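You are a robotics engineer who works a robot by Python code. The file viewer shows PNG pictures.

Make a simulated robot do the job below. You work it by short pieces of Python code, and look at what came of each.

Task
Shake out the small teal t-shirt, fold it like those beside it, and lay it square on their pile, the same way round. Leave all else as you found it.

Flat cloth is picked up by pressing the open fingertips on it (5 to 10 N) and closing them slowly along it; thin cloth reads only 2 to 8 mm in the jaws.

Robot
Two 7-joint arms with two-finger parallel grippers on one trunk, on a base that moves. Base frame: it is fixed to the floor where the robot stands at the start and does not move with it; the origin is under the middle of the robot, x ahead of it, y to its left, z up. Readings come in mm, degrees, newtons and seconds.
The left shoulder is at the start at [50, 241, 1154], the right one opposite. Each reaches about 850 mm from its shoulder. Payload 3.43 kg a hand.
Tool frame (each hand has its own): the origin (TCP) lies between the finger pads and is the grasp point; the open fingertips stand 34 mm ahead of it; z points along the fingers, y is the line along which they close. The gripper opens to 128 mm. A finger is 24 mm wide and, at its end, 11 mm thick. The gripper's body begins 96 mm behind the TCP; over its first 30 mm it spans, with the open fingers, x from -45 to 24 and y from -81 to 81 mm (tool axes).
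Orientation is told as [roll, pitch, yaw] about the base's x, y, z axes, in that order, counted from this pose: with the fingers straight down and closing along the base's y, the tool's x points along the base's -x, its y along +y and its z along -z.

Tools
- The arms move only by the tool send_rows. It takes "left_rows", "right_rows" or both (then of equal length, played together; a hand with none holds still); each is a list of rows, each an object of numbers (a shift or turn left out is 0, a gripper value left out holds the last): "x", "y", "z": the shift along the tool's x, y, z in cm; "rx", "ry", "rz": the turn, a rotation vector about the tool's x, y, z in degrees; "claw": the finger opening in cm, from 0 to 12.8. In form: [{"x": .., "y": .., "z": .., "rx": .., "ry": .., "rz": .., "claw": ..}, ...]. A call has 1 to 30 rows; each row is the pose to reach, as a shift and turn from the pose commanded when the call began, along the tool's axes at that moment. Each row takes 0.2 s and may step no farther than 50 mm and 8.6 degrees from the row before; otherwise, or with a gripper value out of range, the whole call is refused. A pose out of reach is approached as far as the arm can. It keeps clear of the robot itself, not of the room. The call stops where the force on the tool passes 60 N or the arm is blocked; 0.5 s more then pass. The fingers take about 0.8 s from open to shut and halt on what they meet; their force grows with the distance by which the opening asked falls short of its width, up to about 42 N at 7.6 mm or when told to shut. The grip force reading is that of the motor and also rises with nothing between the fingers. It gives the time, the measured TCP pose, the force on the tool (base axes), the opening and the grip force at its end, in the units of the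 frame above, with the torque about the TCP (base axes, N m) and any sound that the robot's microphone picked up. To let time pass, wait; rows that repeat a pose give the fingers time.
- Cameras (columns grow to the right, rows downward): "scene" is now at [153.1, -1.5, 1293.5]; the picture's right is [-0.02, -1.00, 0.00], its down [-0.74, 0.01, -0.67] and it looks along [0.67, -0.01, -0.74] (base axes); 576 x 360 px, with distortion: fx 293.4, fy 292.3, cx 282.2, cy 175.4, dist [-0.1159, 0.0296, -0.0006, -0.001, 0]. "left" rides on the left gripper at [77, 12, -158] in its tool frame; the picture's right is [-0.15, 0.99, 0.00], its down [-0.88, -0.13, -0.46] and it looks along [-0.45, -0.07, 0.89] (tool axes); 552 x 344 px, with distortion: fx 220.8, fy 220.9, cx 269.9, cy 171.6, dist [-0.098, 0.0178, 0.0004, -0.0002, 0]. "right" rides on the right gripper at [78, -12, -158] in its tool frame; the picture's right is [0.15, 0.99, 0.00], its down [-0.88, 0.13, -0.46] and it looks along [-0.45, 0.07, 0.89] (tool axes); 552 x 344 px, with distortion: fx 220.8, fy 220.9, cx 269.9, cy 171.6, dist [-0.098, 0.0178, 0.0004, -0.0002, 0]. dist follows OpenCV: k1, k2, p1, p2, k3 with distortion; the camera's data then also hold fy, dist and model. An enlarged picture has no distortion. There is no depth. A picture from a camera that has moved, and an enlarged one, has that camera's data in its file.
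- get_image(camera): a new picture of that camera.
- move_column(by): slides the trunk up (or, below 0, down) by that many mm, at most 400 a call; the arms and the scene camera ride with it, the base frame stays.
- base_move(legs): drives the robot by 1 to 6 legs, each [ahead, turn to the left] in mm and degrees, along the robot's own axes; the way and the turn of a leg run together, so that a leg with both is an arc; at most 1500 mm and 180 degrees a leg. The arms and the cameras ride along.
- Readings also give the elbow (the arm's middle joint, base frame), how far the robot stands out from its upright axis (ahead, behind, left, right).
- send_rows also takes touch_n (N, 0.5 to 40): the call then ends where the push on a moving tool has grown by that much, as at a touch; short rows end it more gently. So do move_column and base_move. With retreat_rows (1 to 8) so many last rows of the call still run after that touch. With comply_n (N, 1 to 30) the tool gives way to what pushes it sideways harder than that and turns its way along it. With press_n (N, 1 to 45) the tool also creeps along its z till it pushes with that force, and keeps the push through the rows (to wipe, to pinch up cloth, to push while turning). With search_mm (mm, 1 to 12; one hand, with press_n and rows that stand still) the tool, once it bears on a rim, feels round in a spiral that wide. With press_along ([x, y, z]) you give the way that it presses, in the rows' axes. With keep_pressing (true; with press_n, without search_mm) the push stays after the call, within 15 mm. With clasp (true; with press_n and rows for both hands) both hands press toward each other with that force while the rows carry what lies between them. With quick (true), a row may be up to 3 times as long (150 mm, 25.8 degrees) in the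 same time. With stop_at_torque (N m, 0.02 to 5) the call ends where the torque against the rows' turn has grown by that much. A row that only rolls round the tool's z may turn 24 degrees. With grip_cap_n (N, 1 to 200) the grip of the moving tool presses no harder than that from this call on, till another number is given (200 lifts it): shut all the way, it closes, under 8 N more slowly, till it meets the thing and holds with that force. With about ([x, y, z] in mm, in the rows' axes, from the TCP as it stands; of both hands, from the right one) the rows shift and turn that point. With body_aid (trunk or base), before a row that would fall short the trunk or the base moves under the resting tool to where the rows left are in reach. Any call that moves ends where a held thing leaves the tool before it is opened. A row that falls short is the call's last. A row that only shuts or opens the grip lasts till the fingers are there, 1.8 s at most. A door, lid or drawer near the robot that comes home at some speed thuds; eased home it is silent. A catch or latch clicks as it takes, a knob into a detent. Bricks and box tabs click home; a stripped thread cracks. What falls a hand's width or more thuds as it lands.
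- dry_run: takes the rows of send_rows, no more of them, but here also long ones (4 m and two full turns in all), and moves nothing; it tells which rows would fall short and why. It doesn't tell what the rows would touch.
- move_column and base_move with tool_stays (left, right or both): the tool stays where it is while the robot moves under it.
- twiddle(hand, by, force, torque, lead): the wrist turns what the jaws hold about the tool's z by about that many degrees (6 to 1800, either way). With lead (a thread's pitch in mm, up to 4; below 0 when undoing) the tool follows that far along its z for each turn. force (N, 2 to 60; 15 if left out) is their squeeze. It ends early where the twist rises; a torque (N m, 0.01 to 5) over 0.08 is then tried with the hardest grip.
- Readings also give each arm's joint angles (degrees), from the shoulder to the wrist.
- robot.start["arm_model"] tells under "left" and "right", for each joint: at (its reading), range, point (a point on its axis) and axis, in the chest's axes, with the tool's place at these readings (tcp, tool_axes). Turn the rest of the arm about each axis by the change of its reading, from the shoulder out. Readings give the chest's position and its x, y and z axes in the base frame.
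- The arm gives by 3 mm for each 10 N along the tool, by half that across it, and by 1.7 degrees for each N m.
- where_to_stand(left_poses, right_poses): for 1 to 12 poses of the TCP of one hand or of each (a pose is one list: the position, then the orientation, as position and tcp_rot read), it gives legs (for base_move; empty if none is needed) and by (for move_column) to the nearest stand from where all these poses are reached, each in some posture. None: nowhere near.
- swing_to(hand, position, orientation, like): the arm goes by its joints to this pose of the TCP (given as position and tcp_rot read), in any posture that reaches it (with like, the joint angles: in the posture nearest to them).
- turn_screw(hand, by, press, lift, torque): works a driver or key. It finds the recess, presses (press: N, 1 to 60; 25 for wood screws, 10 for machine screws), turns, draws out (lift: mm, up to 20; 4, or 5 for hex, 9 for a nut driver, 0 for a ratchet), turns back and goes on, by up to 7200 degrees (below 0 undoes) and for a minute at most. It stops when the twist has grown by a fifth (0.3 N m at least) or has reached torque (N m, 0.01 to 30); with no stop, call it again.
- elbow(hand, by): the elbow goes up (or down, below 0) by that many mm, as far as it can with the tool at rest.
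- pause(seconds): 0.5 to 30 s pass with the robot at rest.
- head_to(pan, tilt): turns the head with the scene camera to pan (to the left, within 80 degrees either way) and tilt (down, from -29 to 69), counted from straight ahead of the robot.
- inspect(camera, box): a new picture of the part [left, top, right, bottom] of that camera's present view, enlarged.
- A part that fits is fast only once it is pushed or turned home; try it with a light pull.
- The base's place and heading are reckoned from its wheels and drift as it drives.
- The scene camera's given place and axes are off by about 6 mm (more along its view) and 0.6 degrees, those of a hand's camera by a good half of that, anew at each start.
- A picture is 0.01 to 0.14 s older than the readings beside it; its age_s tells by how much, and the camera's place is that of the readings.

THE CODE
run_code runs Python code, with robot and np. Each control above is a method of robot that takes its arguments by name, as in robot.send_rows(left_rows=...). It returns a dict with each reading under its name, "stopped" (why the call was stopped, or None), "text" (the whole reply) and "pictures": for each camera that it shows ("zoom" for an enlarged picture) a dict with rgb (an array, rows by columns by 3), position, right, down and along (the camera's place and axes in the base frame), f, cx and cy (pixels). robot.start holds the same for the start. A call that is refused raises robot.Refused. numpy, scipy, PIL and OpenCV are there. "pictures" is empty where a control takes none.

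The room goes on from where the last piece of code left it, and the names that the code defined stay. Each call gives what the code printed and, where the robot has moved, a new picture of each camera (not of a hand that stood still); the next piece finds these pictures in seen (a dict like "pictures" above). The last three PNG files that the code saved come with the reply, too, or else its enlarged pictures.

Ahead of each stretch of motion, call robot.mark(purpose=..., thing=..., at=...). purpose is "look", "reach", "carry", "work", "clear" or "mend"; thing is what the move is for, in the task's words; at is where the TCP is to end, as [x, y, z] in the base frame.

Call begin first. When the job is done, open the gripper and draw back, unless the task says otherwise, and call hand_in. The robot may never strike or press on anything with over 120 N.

Request:
begin()

```text
The code runs in /workdir/runs/start0.
clock: 0.0
left_position: [409.4, 162.5, 979.2]
left_tcp_rot: [0.0, 0.0, 0.2]
left_contact_force: [-0.8, -1.0, 1.0]
left_ft_torque: [-0.02, -0.01, -0.03]
left_grip_width: 128.0
left_finger_force: 0.1
left_joint angles: [85.9, 41.4, -73.4, 112.4, 92.5, -104.0, 71.0]
left_elbow: [298.9, 430.4, 1141.3]
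right_position: [329.9, -173.3, 1001.3]
right_tcp_rot: [0.1, -0.1, 0.0]
right_contact_force: [0.4, 0.5, -0.7]
right_ft_torque: [0.01, 0.0, 0.03]
right_grip_width: 128.1
right_finger_force: 0.1
right_joint angles: [78.1, 44.3, -58.6, 128.9, -82.0, 113.1, -96.1]
right_elbow: [279.9, -444.4, 1116.0]
trunk travel left (down, up): [-325.0, 76.0]
robot x, y, heading: [0.3, 1.8, 0.2]
stands out: [454.0, 280.0, 497.0, 515.0]
chest position: [0.3, 0.2, 1152.9]
chest axes: [[1.0, 0.0, 0.0], [0.0, 1.0, 0.0], [0.0, 0.0, 1.0]]
head pan, tilt: [-1.0, 47.6]
at 0 s; pictures: scene, right, left
```

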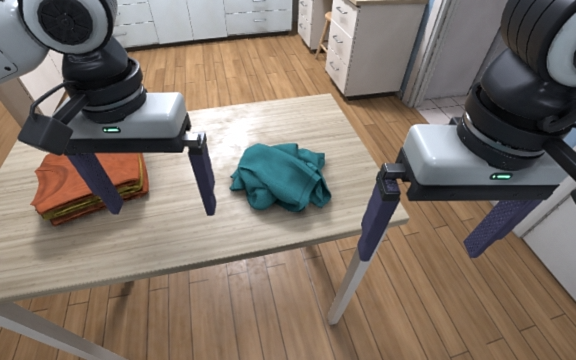

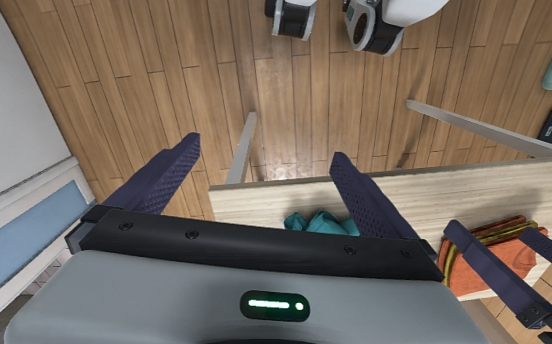

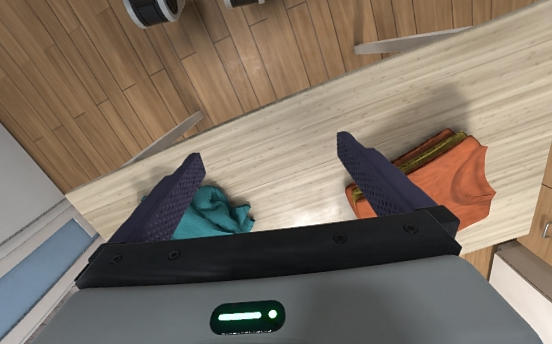

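```python
import json
from PIL import Image
print(robot.start.keys())
for k,v in robot.start.items():
    if k not in('pictures','text'): print(k, v)
for k,p in robot.start['pictures'].items():
    print(k,{a:b for a,b in p.items() if a!='rgb'})
r=robot.inspect(camera='scene',box=[20,130,170,240]); z1=r['pictures']['zoom']; print(r['text'])
r=robot.inspect(camera='scene',box=[210,125,350,225]); z2=r['pictures']['zoom']
r=robot.inspect(camera='left',box=[330,110,510,250]); z3=r['pictures']['zoom']
print({a:b for a,b in z1.items() if a!='rgb'}, z1['rgb'].shape)
```

```text
dict_keys(['stopped', 'text', 'clock', 'left_position', 'left_tcp_rot', 'left_contact_force', 'left_ft_torque', 'left_grip_width', 'left_finger_force', 'left_joint angles', 'left_elbow', 'right_position', 'right_tcp_rot', 'right_contact_force', 'right_ft_torque', 'right_grip_width', 'right_finger_force', 'right_joint angles', 'right_elbow', 'trunk travel left (down, up)', 'robot x, y, heading', 'stands out', 'chest position', 'chest axes', 'head pan, tilt', 'pictures', 'arm_model'])
stopped None
clock 0.0
left_position [409.4, 162.5, 979.2]
left_tcp_rot [0.0, 0.0, 0.2]
left_contact_force [-0.8, -1.0, 1.0]
left_ft_torque [-0.02, -0.01, -0.03]
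left_grip_width 128.0
left_finger_force 0.1
left_joint angles [85.9, 41.4, -73.4, 112.4, 92.5, -104.0, 71.0]
left_elbow [298.9, 430.4, 1141.3]
right_position [329.9, -173.3, 1001.3]
right_tcp_rot [0.1, -0.1, 0.0]
right_contact_force [0.4, 0.5, -0.7]
right_ft_torque [0.01, 0.0, 0.03]
right_grip_width 128.1
right_finger_force 0.1
right_joint angles [78.1, 44.3, -58.6, 128.9, -82.0, 113.1, -96.1]
right_elbow [279.9, -444.4, 1116.0]
trunk travel left (down, up) [-325.0, 76.0]
robot x, y, heading [0.3, 1.8, 0.2]
stands out [454.0, 280.0, 497.0, 515.0]
chest position [0.3, 0.2, 1152.9]
chest axes [[1.0, 0.0, 0.0], [0.0, 1.0, 0.0], [0.0, 0.0, 1.0]]
head pan, tilt [-1.0, 47.6]
arm_model {'left': {'at': [85.95, 41.35, -73.39, 112.38, 92.53, -104.01, 70.96], 'range': [[-66.0, 170.0], [-23.0, 147.0], [-147.0, 147.0], [2.0, 144.0], [-164.0, 164.0], [-115.0, 115.0], [-172.0, 172.0]], 'point': [[50.0, 176.7, 0.0], [50.0, 241.1, 0.0], [119.6, 302.6, -4.9], [295.2, 431.6, -11.6], [344.5, 350.3, 12.5], [409.2, 163.3, 61.9], [409.2, 163.3, 6.9]], 'axis': [[0.0, -1.0, 0.0], [0.0707, 0.0, 0.9975], [-0.7488, -0.6607, 0.053], [0.1206, -0.2145, -0.9692], [-0.3176, 0.9167, -0.2424], [-0.9449, -0.3273, 0.0003], [0.0002, 0.0004, 1.0]], 'slides': [False, False, False, False, False, False, False], 'tcp': [409.2, 163.2, -174.1], 'tool_axes': [[-1.0, -0.001, 0.0002], [-0.001, 1.0, -0.0004], [-0.0002, -0.0004, -1.0]]}, 'right': {'at': [78.11, 44.29, -58.62, 128.93, -81.99, 113.06, -96.11], 'range': [[-66.0, 170.0], [-23.0, 147.0], [-147.0, 147.0], [2.0, 144.0], [-164.0, 164.0], [-115.0, 115.0], [-172.0, 172.0]], 'point': [[50.0, -176.8, 0.0], [50.0, -241.2, 0.0], [115.1, -306.1, -13.7], [280.9, -445.4, -38.0], [309.9, -360.8, 2.3], [329.7, -174.3, 82.6], [329.7, -174.2, 27.6]], 'axis': [[0.0, -1.0, 0.0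], [-0.2061, 0.0, -0.9785], [0.7004, -0.6983, -0.1475], [-0.1798, -0.3727, 0.9104], [0.0972, 0.9142, 0.3934], [-0.9944, 0.1057, -0.0001], [0.0003, 0.002, -1.0]], 'slides': [False, False, False, False, False, False, False], 'tcp': [329.8, -173.9, -153.4], 'tool_axes': [[-1.0, -0.0008, -0.0003], [-0.0008, 1.0, 0.002], [0.0003, 0.002, -1.0]]}}
scene {'position': array([ 153.1,   -1.5, 1293.5]), 'right': array([-0.018 , -0.9998,  0.    ]), 'down': array([-0.7382,  0.0133, -0.6744]), 'along': array([ 0.6743, -0.0121, -0.7383]), 'f': 293.4, 'cx': 282.2, 'cy': 175.4, 'fy': 292.3, 'dist': array([-0.1159,  0.0296, -0.0006, -0.001 ,  0.    ]), 'model': 'radial', 'age_s': 0.024}
right {'position': array([ 253.2, -185.2, 1158.8]), 'right': array([-0.1483,  0.9889,  0.0024]), 'down': array([0.8806, 0.1309, 0.4553]), 'along': array([ 0.45  ,  0.0696, -0.8903]), 'f': 220.8, 'cx': 269.9, 'cy': 171.6, 'fy': 220.9, 'dist': array([-0.098 ,  0.0178,  0.0004, -0.0002,  0.    ]), 'model': 'radial', 'age_s': 0.04}
left {'position': array([ 330.4,  174.4, 1137.7]), 'right': array([ 1.450e-01,  9.895e-01, -7.000e-04]), 'down': array([ 0.8802, -0.1286,  0.4568]), 'along': array([ 0.4519, -0.0669, -0.8896]), 'f': 220.8, 'cx': 269.9, 'cy': 171.6, 'fy': 220.9, 'dist': array([-0.098 ,  0.0178,  0.0004, -0.0002,  0.    ]), 'model': 'radial', 'age_s': 0.04}
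2.97 times; it has an f, cx and cy of its own
{'position': array([ 153.1,   -1.5, 1293.5]), 'right': array([-0.018 , -0.9998,  0.    ]), 'down': array([-0.7382,  0.0133, -0.6744]), 'along': array([ 0.6743, -0.0121, -0.7383]), 'f': 871.9, 'cx': 882.6, 'cy': 147.1, 'age_s': 0.024} (358, 576, 3)
at 0 s; pictures: 002_zoom.png, 003_zoom.png, 004_zoom.png
```

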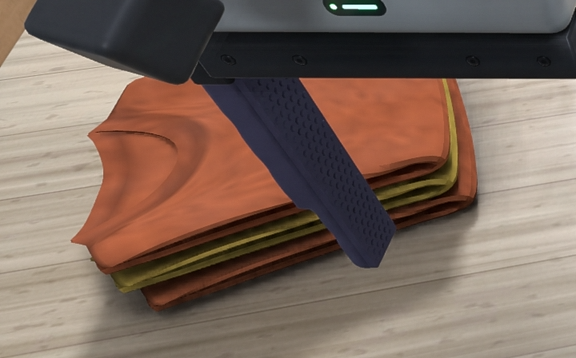

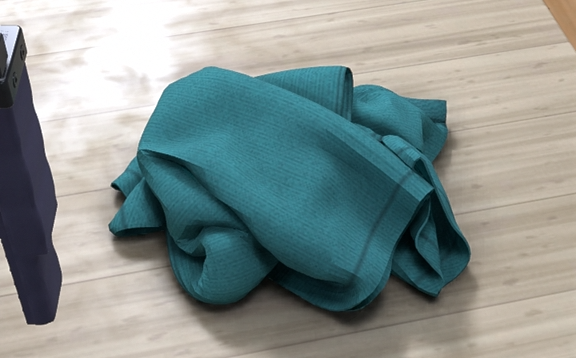

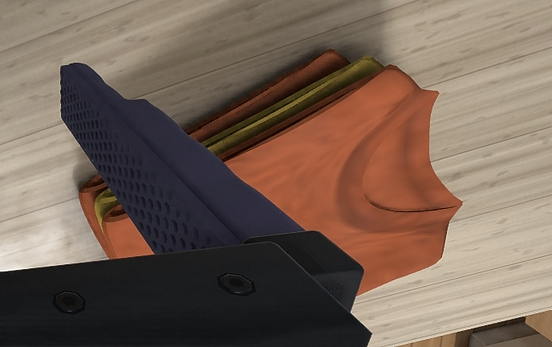

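```python
import cv2
from scipy.spatial.transform import Rotation as Rot
def ray(p,u,v):
    if 'dist' in p and p['dist'] is not None:
        K=np.array([[p['f'],0,p['cx']],[0,p.get('fy',p['f']),p['cy']],[0,0,1]])
        xy=cv2.undistortPointsIter(np.array([[[u,v]]],float),K,np.array(p['dist'],float),None,None,(3,100,1e-9))[0,0]
    else:
        xy=np.array([(u-p['cx'])/p['f'],(v-p['cy'])/p['f']])
    d=np.array(p['along'])+xy[0]*np.array(p['right'])+xy[1]*np.array(p['down'])
    return np.array(p['position'],float),d/np.linalg.norm(d)
def onz(p,u,v,z):
    o,d=ray(p,u,v); return o+d*(z-o[2])/d[2]
def tri(*obs):
    A=np.zeros((3,3));b=np.zeros(3);rs=[]
    for p,u,v in obs:
        o,d=ray(p,u,v);M=np.eye(3)-np.outer(d,d);A+=M;b+=M@o;rs.append((o,M))
    X=np.linalg.solve(A,b)
    return X,[round(float(np.linalg.norm(M@(X-o))),1) for o,M in rs]
def proj(p,X):
    X=np.atleast_2d(X)-np.array(p['position'])
    x=X@p['right']/(X@p['along']);y=X@p['down']/(X@p['along'])
    if 'dist' in p:
        k1,k2,p1,p2,k3=p['dist'];r2=x*x+y*y;c=1+k1*r2+k2*r2**2+k3*r2**3
        x,y=x*c+2*p1*x*y+p2*(r2+2*x*x),y*c+p1*(r2+2*y*y)+2*p2*x*y
    return np.stack([p['cx']+p['f']*x,p['cy']+p.get('fy',p['f'])*y],-1)
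np.set_printoptions(precision=1,suppress=True)
S=robot.start['pictures']
print('neck near',tri((z1,71,241),(z3,438,93)))
print('neck far',tri((z1,89,135),(z3,461,204)))
print('bottom near corner',tri((z1,154,309),(z3,333,49)))
print('table corner',tri((S['scene'],409,218),(S['right'],209,187),(S['left'],66,192)))
a=robot.inspect(camera='scene',box=[90,150,160,215])['pictures']['zoom']
b=robot.inspect(camera='scene',box=[25,165,100,230])['pictures']['zoom']
c=robot.inspect(camera='right',box=[430,200,552,310])['pictures']['zoom']
```

```text
neck near (array([479.3, 484.1, 858.4]), [5.4, 5.4])
neck far (array([577. , 538.7, 848.9]), [4.6, 4.6])
bottom near corner (array([452.3, 439. , 826.3]), [5.0, 5.0])
table corner (array([ 492.2, -272.7,  786.5]), [4.2, 2.6, 2.3])
at 0 s; pictures: 005_zoom.png, 006_zoom.png, 007_zoom.png
```

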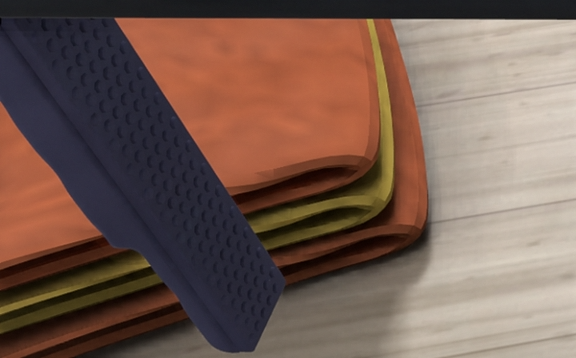

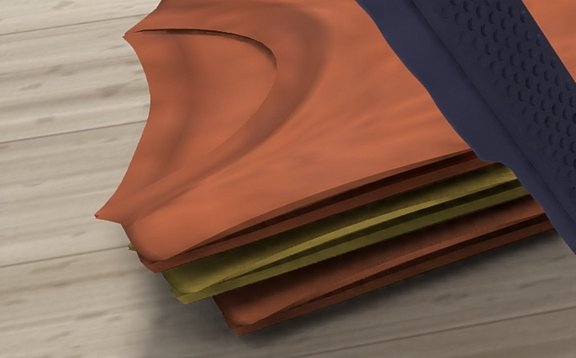

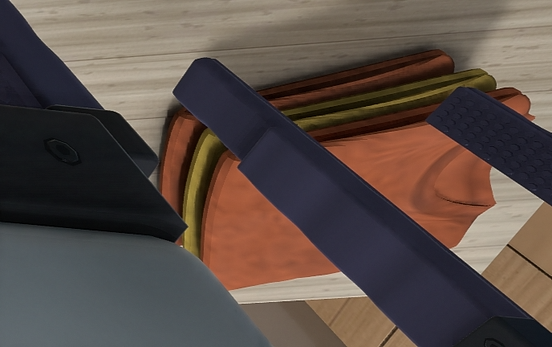

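```python
from PIL import ImageDraw
def topview(p,z,xr=(300,950),yr=(-400,750),s=1.0,grid=50,name=None):
    # image: up = +x, left = +y
    H=int((xr[1]-xr[0])*s);W=int((yr[1]-yr[0])*s)
    vv,uu=np.mgrid[0:H,0:W]
    X=np.stack([xr[1]-vv/s,yr[1]-uu/s,np.full(vv.shape,float(z))],-1).reshape(-1,3)
    uv=proj(p,X).reshape(H,W,2).astype(np.float32)
    dep=((X-p['position'])@p['along']).reshape(H,W)
    uv[dep<=0]=-10
    im=cv2.remap(np.ascontiguousarray(p['rgb']),uv[...,0],uv[...,1],cv2.INTER_CUBIC)
    I=Image.fromarray(im);d=ImageDraw.Draw(I,'RGBA')
    if grid:
        for x in range(int(np.ceil(xr[0]/grid)*grid),int(xr[1])+1,grid):
            v=(xr[1]-x)*s;d.line([(0,v),(W,v)],fill=(255,255,0,90 if x%100==0 else 40));d.text((2,v),str(x),fill=(255,0,0,255))
        for y in range(int(np.ceil(yr[0]/grid)*grid),int(yr[1])+1,grid):
            u=(yr[1]-y)*s;d.line([(u,0),(u,H)],fill=(255,255,0,90 if y%100==0 else 40));d.text((u+1,2),str(y),fill=(255,0,0,255))
    if name:I.save(name)
    return I
topview(S['scene'],790,xr=(200,1050),yr=(-400,900),s=0.9,name='top_s.png')
topview(S['left'],790,xr=(200,1050),yr=(-400,900),s=0.9,name='top_l.png')
topview(S['right'],790,xr=(200,1050),yr=(-400,900),s=0.9,name='top_r.png')
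```

```text
at 0 s; pictures: top_s.png, top_l.png, top_r.png
```

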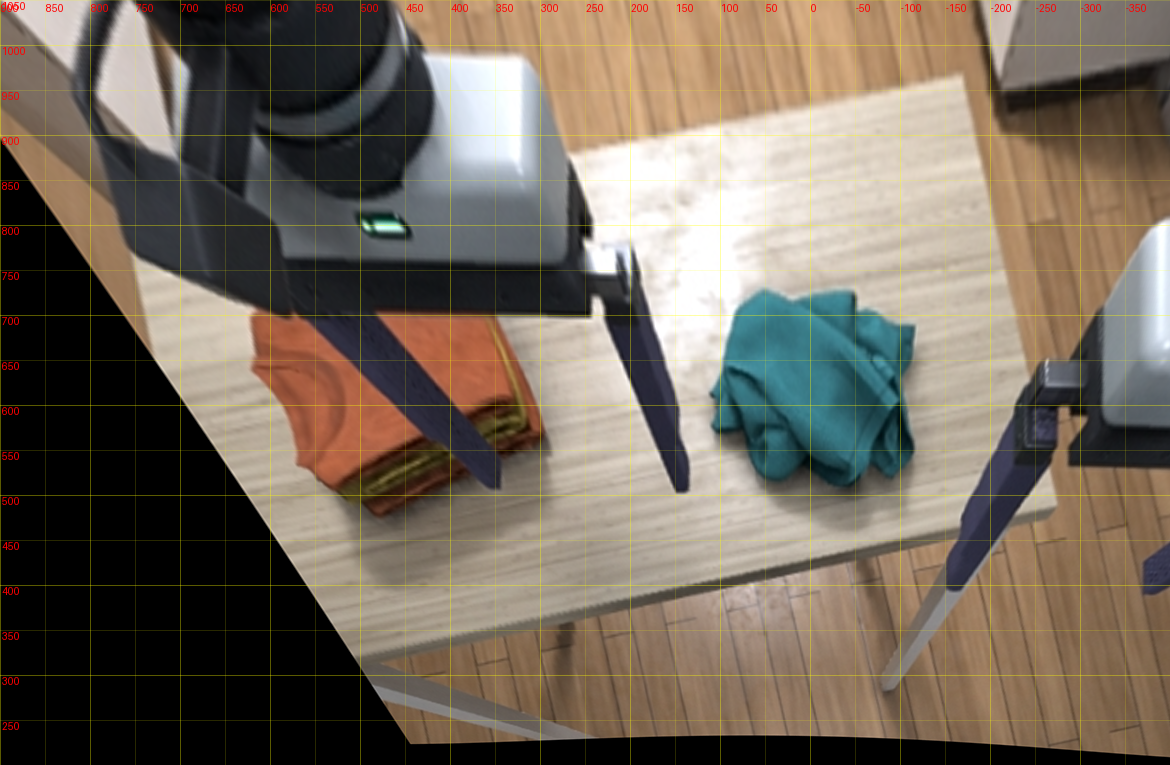

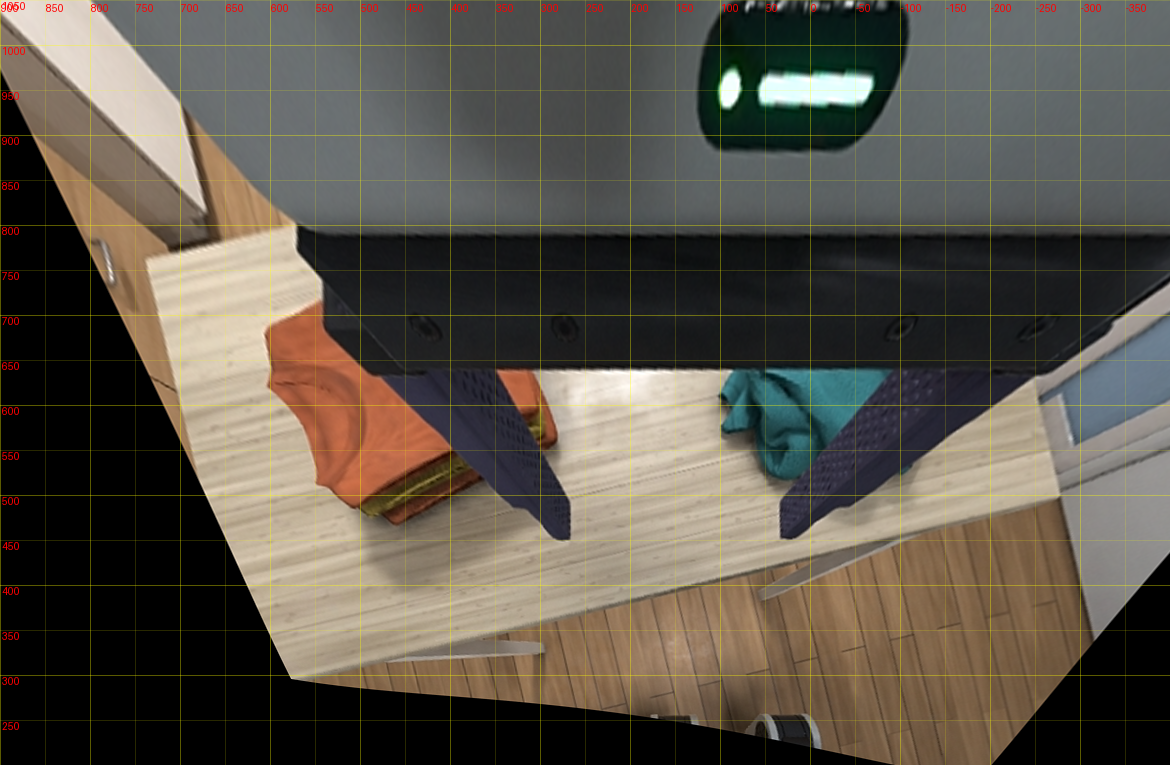

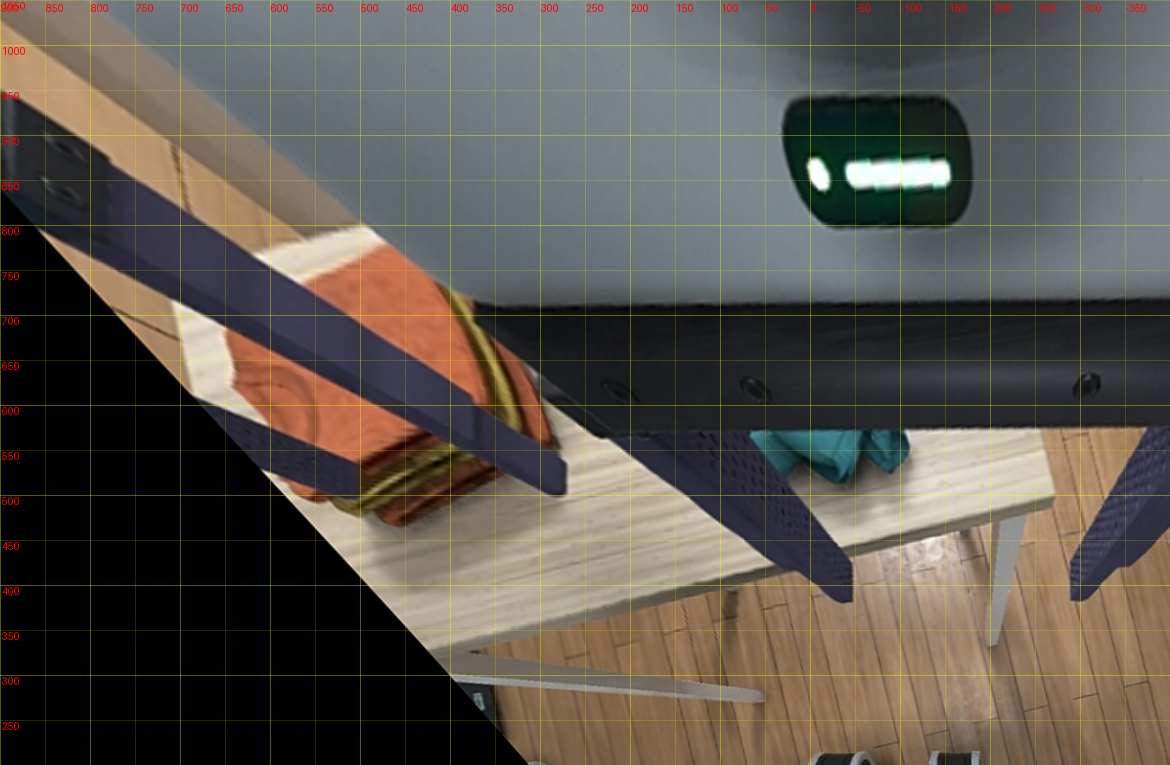

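```python
def mosaic(cam,box,nx,ny,name,scale=None):
    # several enlarged pictures stitched into one undistorted picture
    l,t,r,b=box; tiles=[]
    w=(r-l)/nx;h=(b-t)/ny
    for j in range(ny):
        for i in range(nx):
            bx=[int(l+i*w-2),int(t+j*h-2),int(l+(i+1)*w+2),int(t+(j+1)*h+2)]
            bx=[max(bx[0],0),max(bx[1],0),min(bx[2],576 if cam=='scene' else 552),min(bx[3],360 if cam=='scene' else 344)]
            tiles.append(robot.inspect(camera=cam,box=bx)['pictures']['zoom'])
    f=scale or np.median([q['f'] for q in tiles])
    ext=np.array([[(0-q['cx'])/q['f'],(0-q['cy'])/q['f'],(q['rgb'].shape[1]-q['cx'])/q['f'],(q['rgb'].shape[0]-q['cy'])/q['f']] for q in tiles])
    x0,y0=ext[:,0].min(),ext[:,1].min();x1,y1=ext[:,2].max(),ext[:,3].max()
    W,H=int((x1-x0)*f),int((y1-y0)*f)
    acc=np.zeros((H,W,3));wt=np.zeros((H,W))
    vv,uu=np.mgrid[0:H,0:W]
    for q in tiles:
        mu=((uu/f+x0)*q['f']+q['cx']).astype(np.float32);mv=((vv/f+y0)*q['f']+q['cy']).astype(np.float32)
        h_,w_=q['rgb'].shape[:2]
        m=np.clip(np.minimum(np.minimum(mu,w_-1-mu),np.minimum(mv,h_-1-mv)),0,30)
        acc+=cv2.remap(np.ascontiguousarray(q['rgb']),mu,mv,cv2.INTER_LINEAR)*m[...,None];wt+=m
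    im=(acc/np.maximum(wt,1e-6)[...,None]).astype(np.uint8)
    p={k:tiles[0][k] for k in('position','right','down','along')};p.update(f=f,cx=-x0*f,cy=-y0*f,rgb=im)
    if name:Image.fromarray(im).save(name)
    return p
m0=mosaic('scene',[222,135,340,220],2,2,'m0.png')
ml=mosaic('left',[130,175,265,250],2,2,'ml.png')
mr=mosaic('right',[270,195,370,245],2,1,'mr.png')
print(m0['f'],m0['rgb'].shape)
```

```text
2236.7 (686, 1035, 3)
at 0 s; pictures: m0.png, ml.png, mr.png
```

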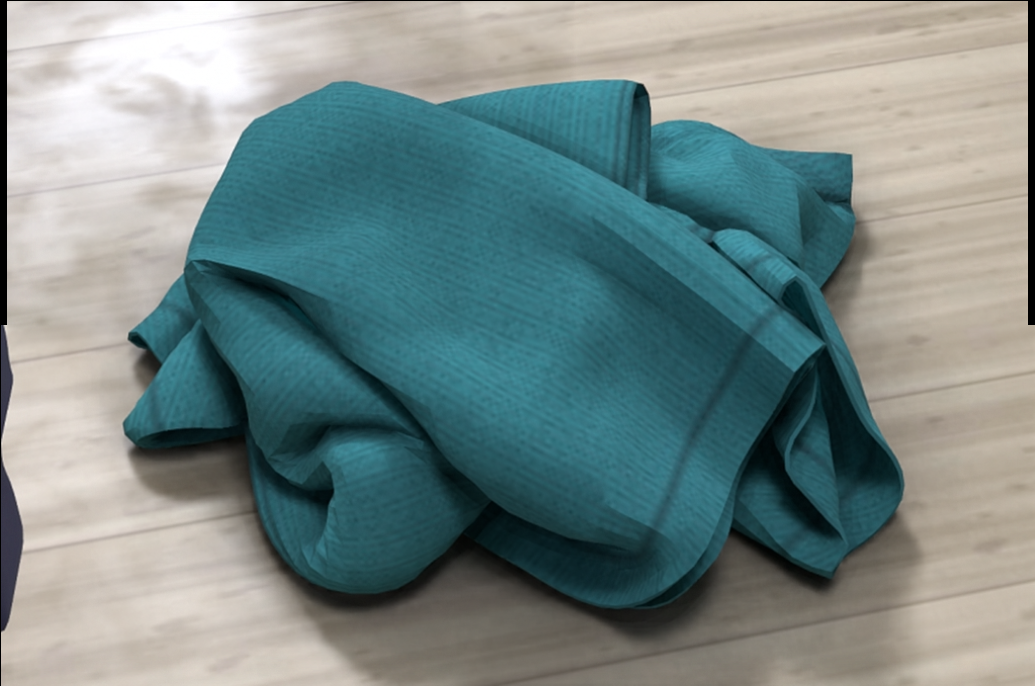

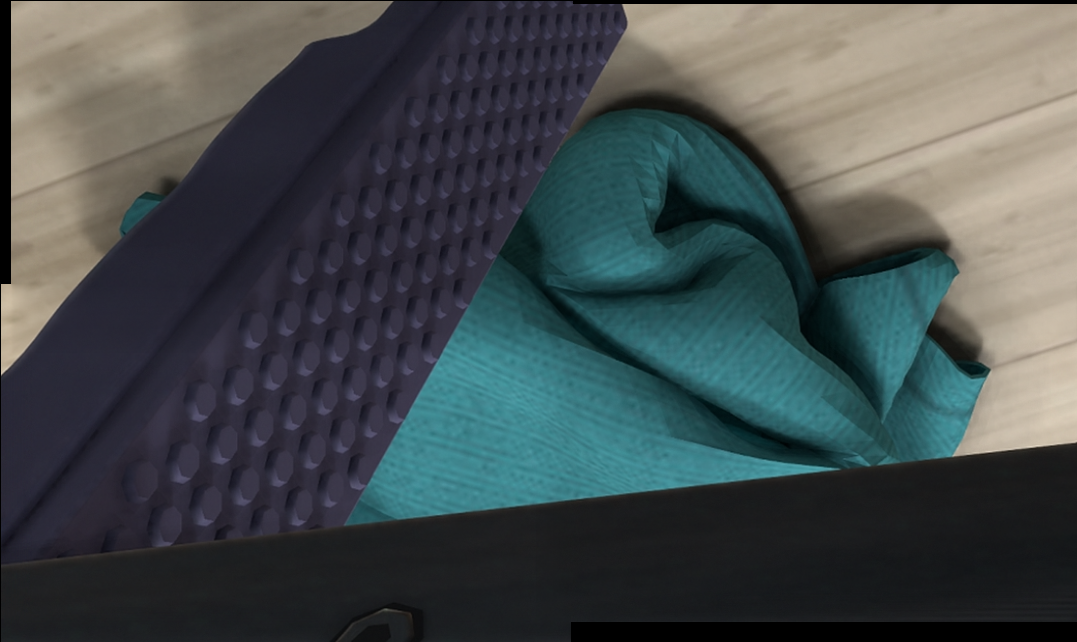

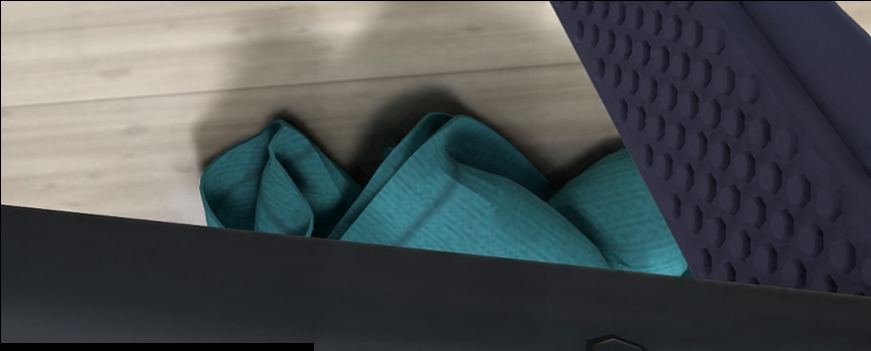

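```python
print('near right leg foot',onz(S['right'],253,114,0),onz(S['scene'],333,323,0))
print('near left leg foot',onz(S['right'],408,103,0),onz(S['left'],356,49,0))
for uv in[(275,35),(310,38),(352,45),(398,52),(445,5)]: print('wheel',uv,onz(S['right'],*uv,60))
w=mosaic('right',[240,0,460,90],2,1,'w.png')
c1=robot.inspect(camera='scene',box=[385,195,435,240])['pictures']['zoom'];Image.fromarray(c1['rgb']).save('c1.png')
c2=robot.inspect(camera='right',box=[190,165,250,210])['pictures']['zoom']
c3=robot.inspect(camera='left',box=[45,170,105,215])['pictures']['zoom']
Image.fromarray(np.hstack([c2['rgb'],c3['rgb']])).save('c23.png');print(c2['rgb'].shape)
```

```text
near right leg foot [ 517.1 -232.3    0. ] [ 491.3 -220.4    0. ]
near left leg foot [325.9 570.8   0. ] [329.5 580.3   0. ]
wheel (275, 35) [ 141.9 -176.6   60. ]
wheel (310, 38) [129.2 -22.5  60. ]
wheel (352, 45) [123.6 170.6  60. ]
wheel (398, 52) [110.  392.6  60. ]
wheel (445, 5) [-115.5  538.4   60. ]
(347, 552, 3)
at 0 s; pictures: w.png, c1.png, c23.png
```

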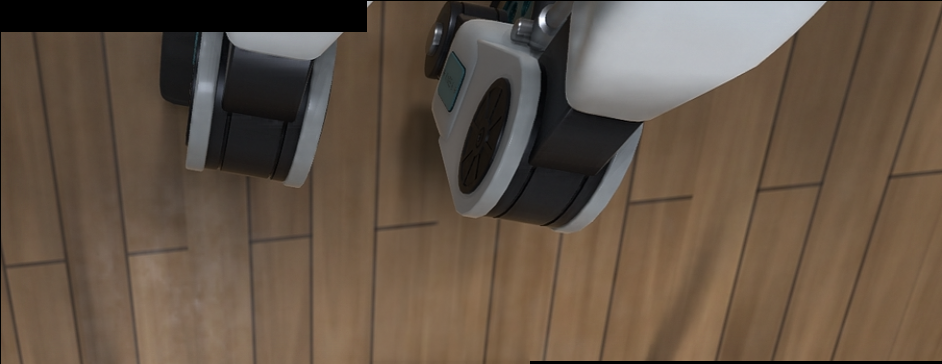

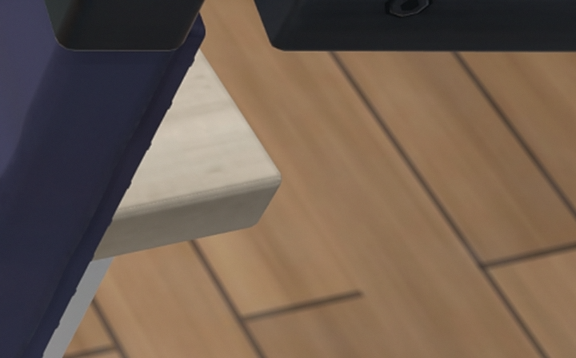

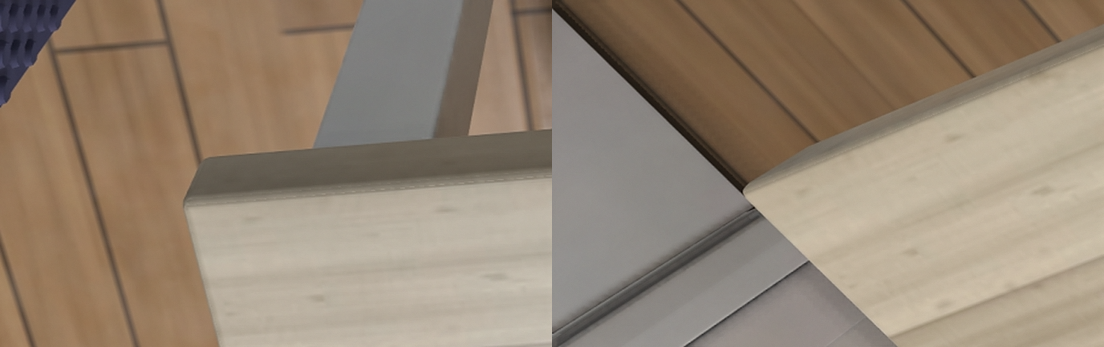

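```python
print(tri((c1,281,177),(c2,184,205),(c3,192,191)))
print(tri((c2,184,205),(c3,192,191)))
# cloth features
print('hem low corner',tri((m0,833,576),(mr,280,119)))
print('flap low',tri((m0,640,607),(mr,445,113)))
print('left tip1',tri((m0,124,428),(ml,958,270)))
print('left tip2',tri((m0,129,337),(ml,990,371)))
print('crease',tri((m0,192,262),(ml,880,463)))
print('dimple',tri((m0,333,490),(ml,655,232)))
for z in(820,840,860,880): print(z,onz(m0,824,346,z))
for x in (550,600,650,700):
    print(x,robot.where_to_stand(right_poses=[[x,-150,830,0,0,0]])['text'])
```

```text
(array([ 495.1, -273. ,  792.3]), [8.1, 5.2, 3.1])
(array([ 497.6, -270.1,  795.6]), [0.6, 0.6])
hem low corner (array([513.1, -91.1, 801.5]), [2.7, 2.7])
flap low (array([504.9, -38.3, 799.4]), [2.4, 2.4])
left tip1 (array([563.2, 104.9, 807.3]), [2.1, 2.1])
left tip2 (array([596.2, 107. , 808.1]), [1.3, 1.3])
crease (array([589.7,  84. , 845.5]), [0.9, 0.9])
dimple (array([526.4,  42.6, 827. ]), [3.9, 3.9])
820 [576.7 -93.7 820. ]
840 [558.8 -89.8 840. ]
860 [540.9 -85.9 860. ]
880 [523. -82. 880.]
550 legs: [[75.0, 0.0]]
by: 0.0
600 legs: [[75.0, 0.0]]
by: 0.0
650 legs: [[150.0, 0.0]]
by: 0.0
700 legs: [[225.0, 0.0]]
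by: 0.0
at 0 s; pictures: scene
```

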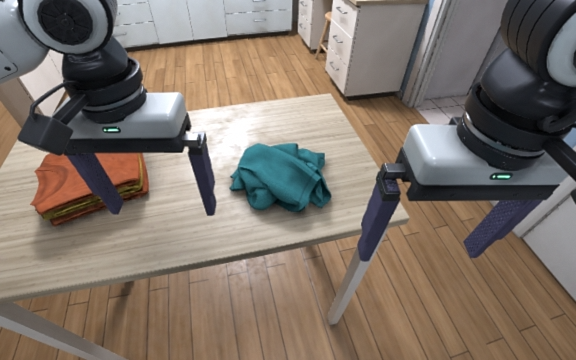

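```python
print('right knee',tri((S['right'],292,40),(S['left'],157,27)))
AM=robot.start['arm_model']
def fk(hand,q,full=False):
    m=AM[hand];R=np.eye(3);t=np.zeros(3);pts=[];axs=[]
    for i in range(7):
        a=np.array(m['axis'][i]);a=a/np.linalg.norm(a);p=np.array(m['point'][i])
        pts.append(R@p+t);axs.append(R@a)
        Ri=Rot.from_rotvec(a*np.radians(q[i]-m['at'][i])).as_matrix()
        t=t+R@(p-Ri@p);R=R@Ri
    P=R@np.array(m['tcp'])+t;T=R@np.array(m['tool_axes']).T
    return (P,T,np.array(pts),np.array(axs)) if full else (P,T)
R0=np.diag([-1.,1,-1])
def RPY(r,p,y): return Rot.from_euler('xyz',[r,p,y],degrees=True).as_matrix()@R0
def toRPY(T): return Rot.from_matrix(T@R0.T).as_euler('xyz',degrees=True)
def ik(hand,P,T,q0,it=60,margin=3):
    rg=np.array(AM[hand]['range']);lo=rg[:,0]+margin;hi=rg[:,1]-margin
    q=np.clip(np.array(q0,float),lo,hi)
    for k in range(it):
        p,t,pts,axs=fk(hand,q,True)
        e=np.r_[(P-p),300*Rot.from_matrix(T@t.T).as_rotvec()]
        if np.linalg.norm(e)<0.5:break
        J=np.vstack([np.cross(axs,p-pts).T,300*axs.T])
        act=np.ones(7,bool)
        for _ in range(3):
            Ja=J*act
            dq=np.degrees(Ja.T@np.linalg.solve(Ja@Ja.T+200*np.eye(6),e))
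            bad=((q>=hi-1e-6)&(dq>0))|((q<=lo+1e-6)&(dq<0))
            if not bad.any():break
            act&=~bad
        s=max(1,np.abs(dq).max()/15);q=np.clip(q+dq/s,lo,hi)
    return q,np.linalg.norm(e)
for h in('left','right'):
    print(fk(h,AM[h]['at'])[0], np.linalg.norm(np.diff(np.array(AM[h]['point'])[[1,3,5]],axis=0),axis=1))
qR=AM['right']['at'];qL=AM['left']['at']
for cz in(1153,1053,1228):
  for pitch in(0,-20,-40):
    out=[]
    for y in(-400,-300,-150,0,100,200):
        best=None
        q=qR
        for x in range(350,900,10):
            q2,e=ik('right',np.array([x,y,828-cz]),RPY(0,pitch,0),q,it=25)
            if e<1.5:best=x;q=q2
            elif best: break
        out.append(best)
    print(cz,pitch,out)
print(RPY(0,-20,0)[:,2])
```

```text
right knee (array([ 185.9, -128.6,  430.5]), [1.1, 1.1])
[ 409.2  163.2 -174.1] [310.7 300.6]
[ 329.8 -173.9 -153.4] [310.6 300.7]
1153 0 [580, 630, 640, 600, 530, None]
1153 -20 [670, 720, 720, 680, 610, None]
1153 -40 [740, 780, 790, 740, 670, None]
1053 0 [590, 640, 650, 610, 540, None]
1053 -20 [670, 720, 730, 690, 620, None]
1053 -40 [750, 800, 800, 760, 690, None]
1228 0 [560, 620, 630, 580, 510, None]
1228 -20 [650, 700, 710, 660, 590, None]
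1228 -40 [720, 760, 760, 720, 640, None]
[ 0.3  0.  -0.9]
at 0 s; pictures: none, as the robot has not moved
```

```python
from scipy.interpolate import PchipInterpolator, CubicSpline
from scipy.spatial.transform import Slerp, RotationSpline
ST=dict(robot.start)
def upd(r):
    for k,v in r.items():
        if k not in('pictures','text'): ST[k]=v
    return r
def pose(h): return np.array(ST[h+'_position'],float),RPY(*ST[h+'_tcp_rot'])
def show(r=None):
    if r is not None: print('stopped:',r['stopped'],'| t',r.get('clock'))
    for h in('left','right'):
        print(h,ST[h+'_position'],ST[h+'_tcp_rot'],'F',ST[h+'_contact_force'],'w',ST[h+'_grip_width'],'gf',ST[h+'_finger_force'],'q',ST[h+'_joint angles'])
    print('chest',ST['chest position'],'base',ST['robot x, y, heading'])
robot.mark(purpose='reach',thing='small teal t-shirt',at=[555,-85,900])
r=upd(robot.base_move(legs=[[187,12.6]]))
print(r['text'])
```

```text
clock: 1.8
left_position: [549.8, 267.5, 979.4]
left_tcp_rot: [0.0, 0.0, 12.6]
left_contact_force: [-0.3, 0.5, 0.2]
left_ft_torque: [0.02, -0.01, 0.01]
left_grip_width: 128.0
left_finger_force: 0.1
left_joint angles: [85.9, 41.3, -73.4, 112.5, 92.5, -104.0, 71.0]
left_elbow: [381.9, 508.3, 1141.8]
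right_position: [545.7, -79.5, 1000.3]
right_tcp_rot: [0.2, 0.1, 12.6]
right_contact_force: [0.5, 0.3, 0.4]
right_ft_torque: [0.02, 0.01, 0.02]
right_grip_width: 128.1
right_finger_force: 0.1
right_joint angles: [78.1, 44.3, -58.6, 128.9, -82.0, 113.1, -96.1]
right_elbow: [555.0, -354.5, 1112.8]
trunk travel left (down, up): [-325.0, 76.0]
robot x, y, heading: [186.9, 20.3, 12.4]
stands out: [454.0, 280.0, 497.0, 515.0]
chest position: [184.9, 19.1, 1154.5]
chest axes: [[0.9762, 0.2169, -0.0002], [-0.2169, 0.9762, 0.0], [0.0002, 0.0, 1.0]]
head pan, tilt: [-1.0, 47.6]
at 2 s; pictures: scene, right, left
```

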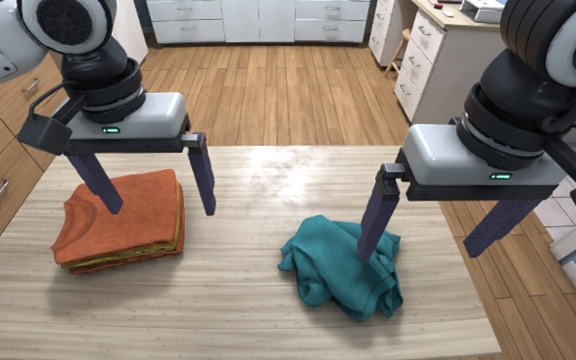

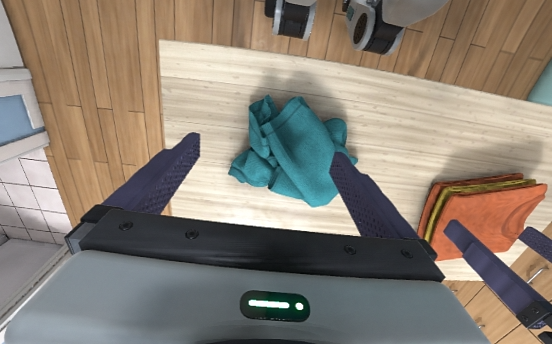

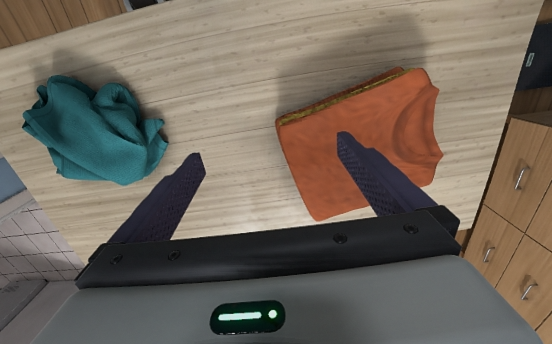

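```python
WH=12.5;WO=np.array([185.,19.,0]);RW=Rot.from_euler('z',WH,degrees=True).as_matrix()
def toW(P): return RW.T@(np.array(P,float)-WO)
def toB(P): return RW@np.array(P,float)+WO
def picW(p):
    q=dict(p);q['position']=toW(p['position'])
    for k in('right','down','along'):q[k]=RW.T@np.array(p[k])
    return q
def pose(h): return toW(ST[h+'_position']),RW.T@RPY(*ST[h+'_tcp_rot'])
def show(r=None):
    if r is not None: print('stopped:',r['stopped'],'| t',r.get('clock'))
    for h in('left','right'):
        P,T=pose(h)
        print(h,'W',P,toRPY(T),'F',RW.T@np.array(ST[h+'_contact_force']),'w',ST[h+'_grip_width'],'gf',ST[h+'_finger_force'],'q',ST[h+'_joint angles'])
    print('chest',toW(ST['chest position']),'base',ST['robot x, y, heading'])
def mos(*a,**k): return picW(mosaic(*a,**k))
def mark(purpose,at,thing='small teal t-shirt'): robot.mark(purpose=purpose,thing=thing,at=[round(float(v),1) for v in toB(at)])
show()
S1={k:picW(v) for k,v in seen.items()}
a_r=mos('right',[222,88,365,215],2,2,'a_r.png')
a_l=mos('left',[15,65,175,192],2,2,'a_l.png')
a_s=mos('scene',[270,205,412,328],2,2,'a_s.png')
```

```text
left W [409.9 163.7 979.4] [0.  0.  0.1] F [-0.2  0.6  0.2] w 128.0 gf 0.1 q [85.9, 41.3, -73.4, 112.5, 92.5, -104.0, 71.0]
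right W [ 330.8 -174.2 1000.3] [0.2 0.1 0.1] F [0.6 0.2 0.4] w 128.1 gf 0.1 q [78.1, 44.3, -58.6, 128.9, -82.0, 113.1, -96.1]
chest [  -0.1    0.1 1154.5] base [186.9, 20.3, 12.4]
at 2 s; pictures: a_r.png, a_l.png, a_s.png
```

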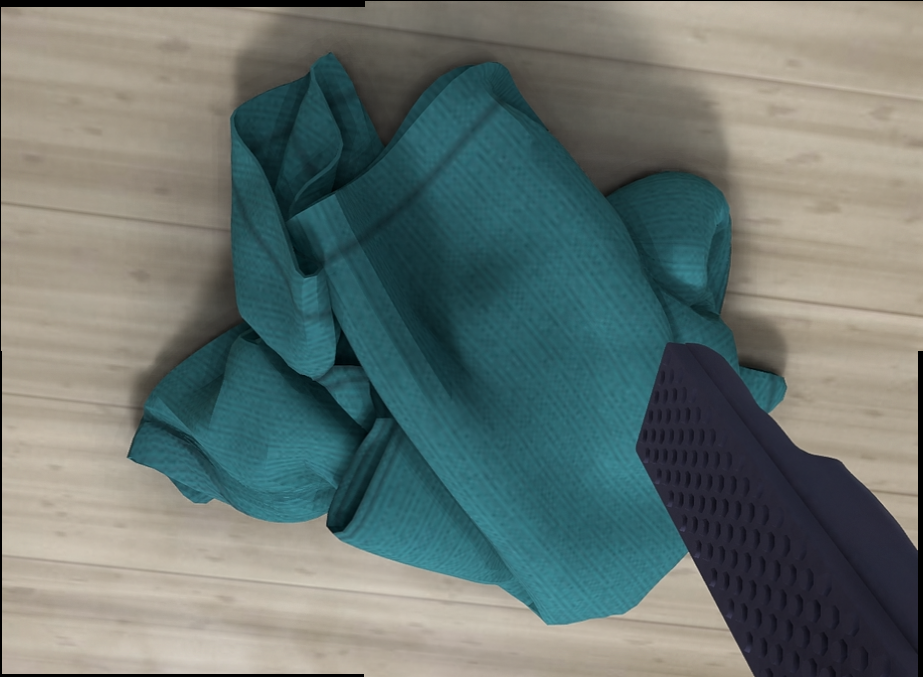

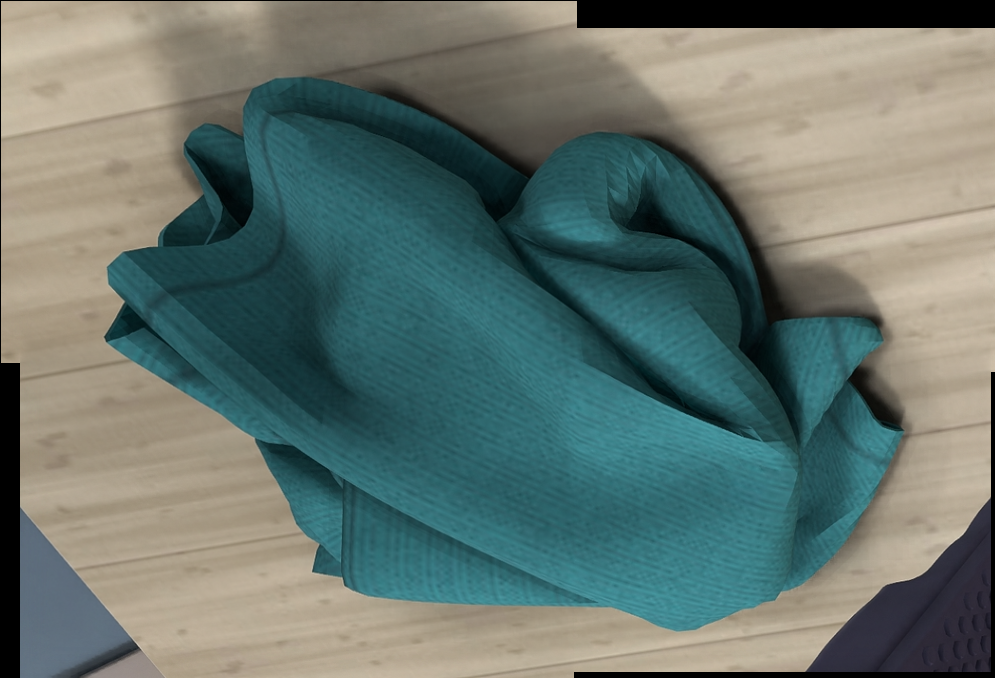

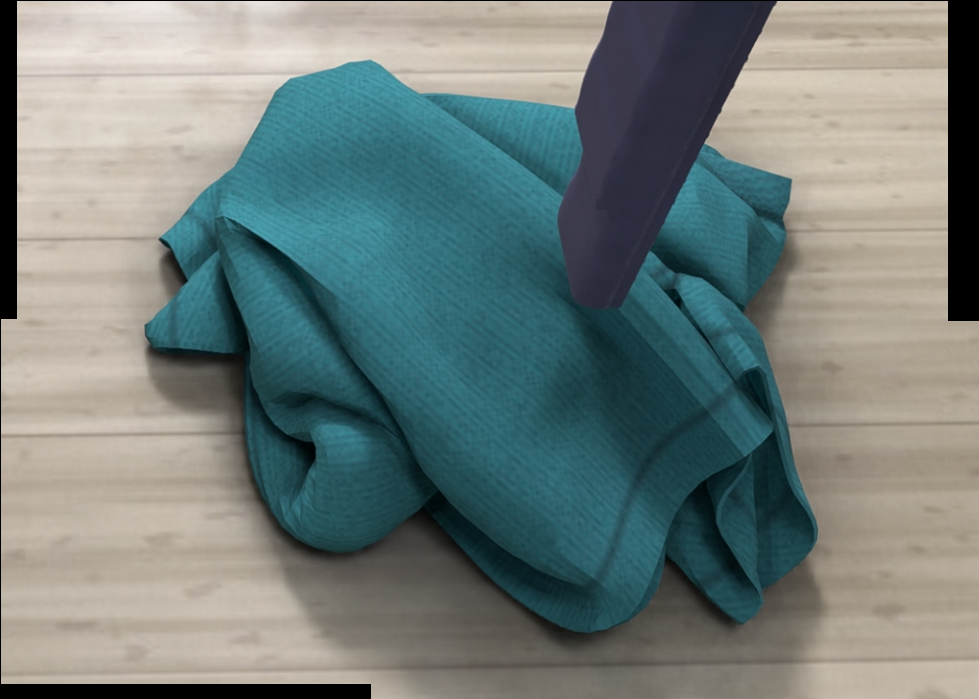

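```python
p_l=mos('left',[268,58,452,228],2,2,'p_l.png')
p_s=mos('scene',[45,160,195,282],2,2,'p_s.png')
p_r=mos('right',[410,165,552,268],2,2,'p_r.png')
```

```text
at 2 s; pictures: p_l.png, p_s.png, p_r.png
```

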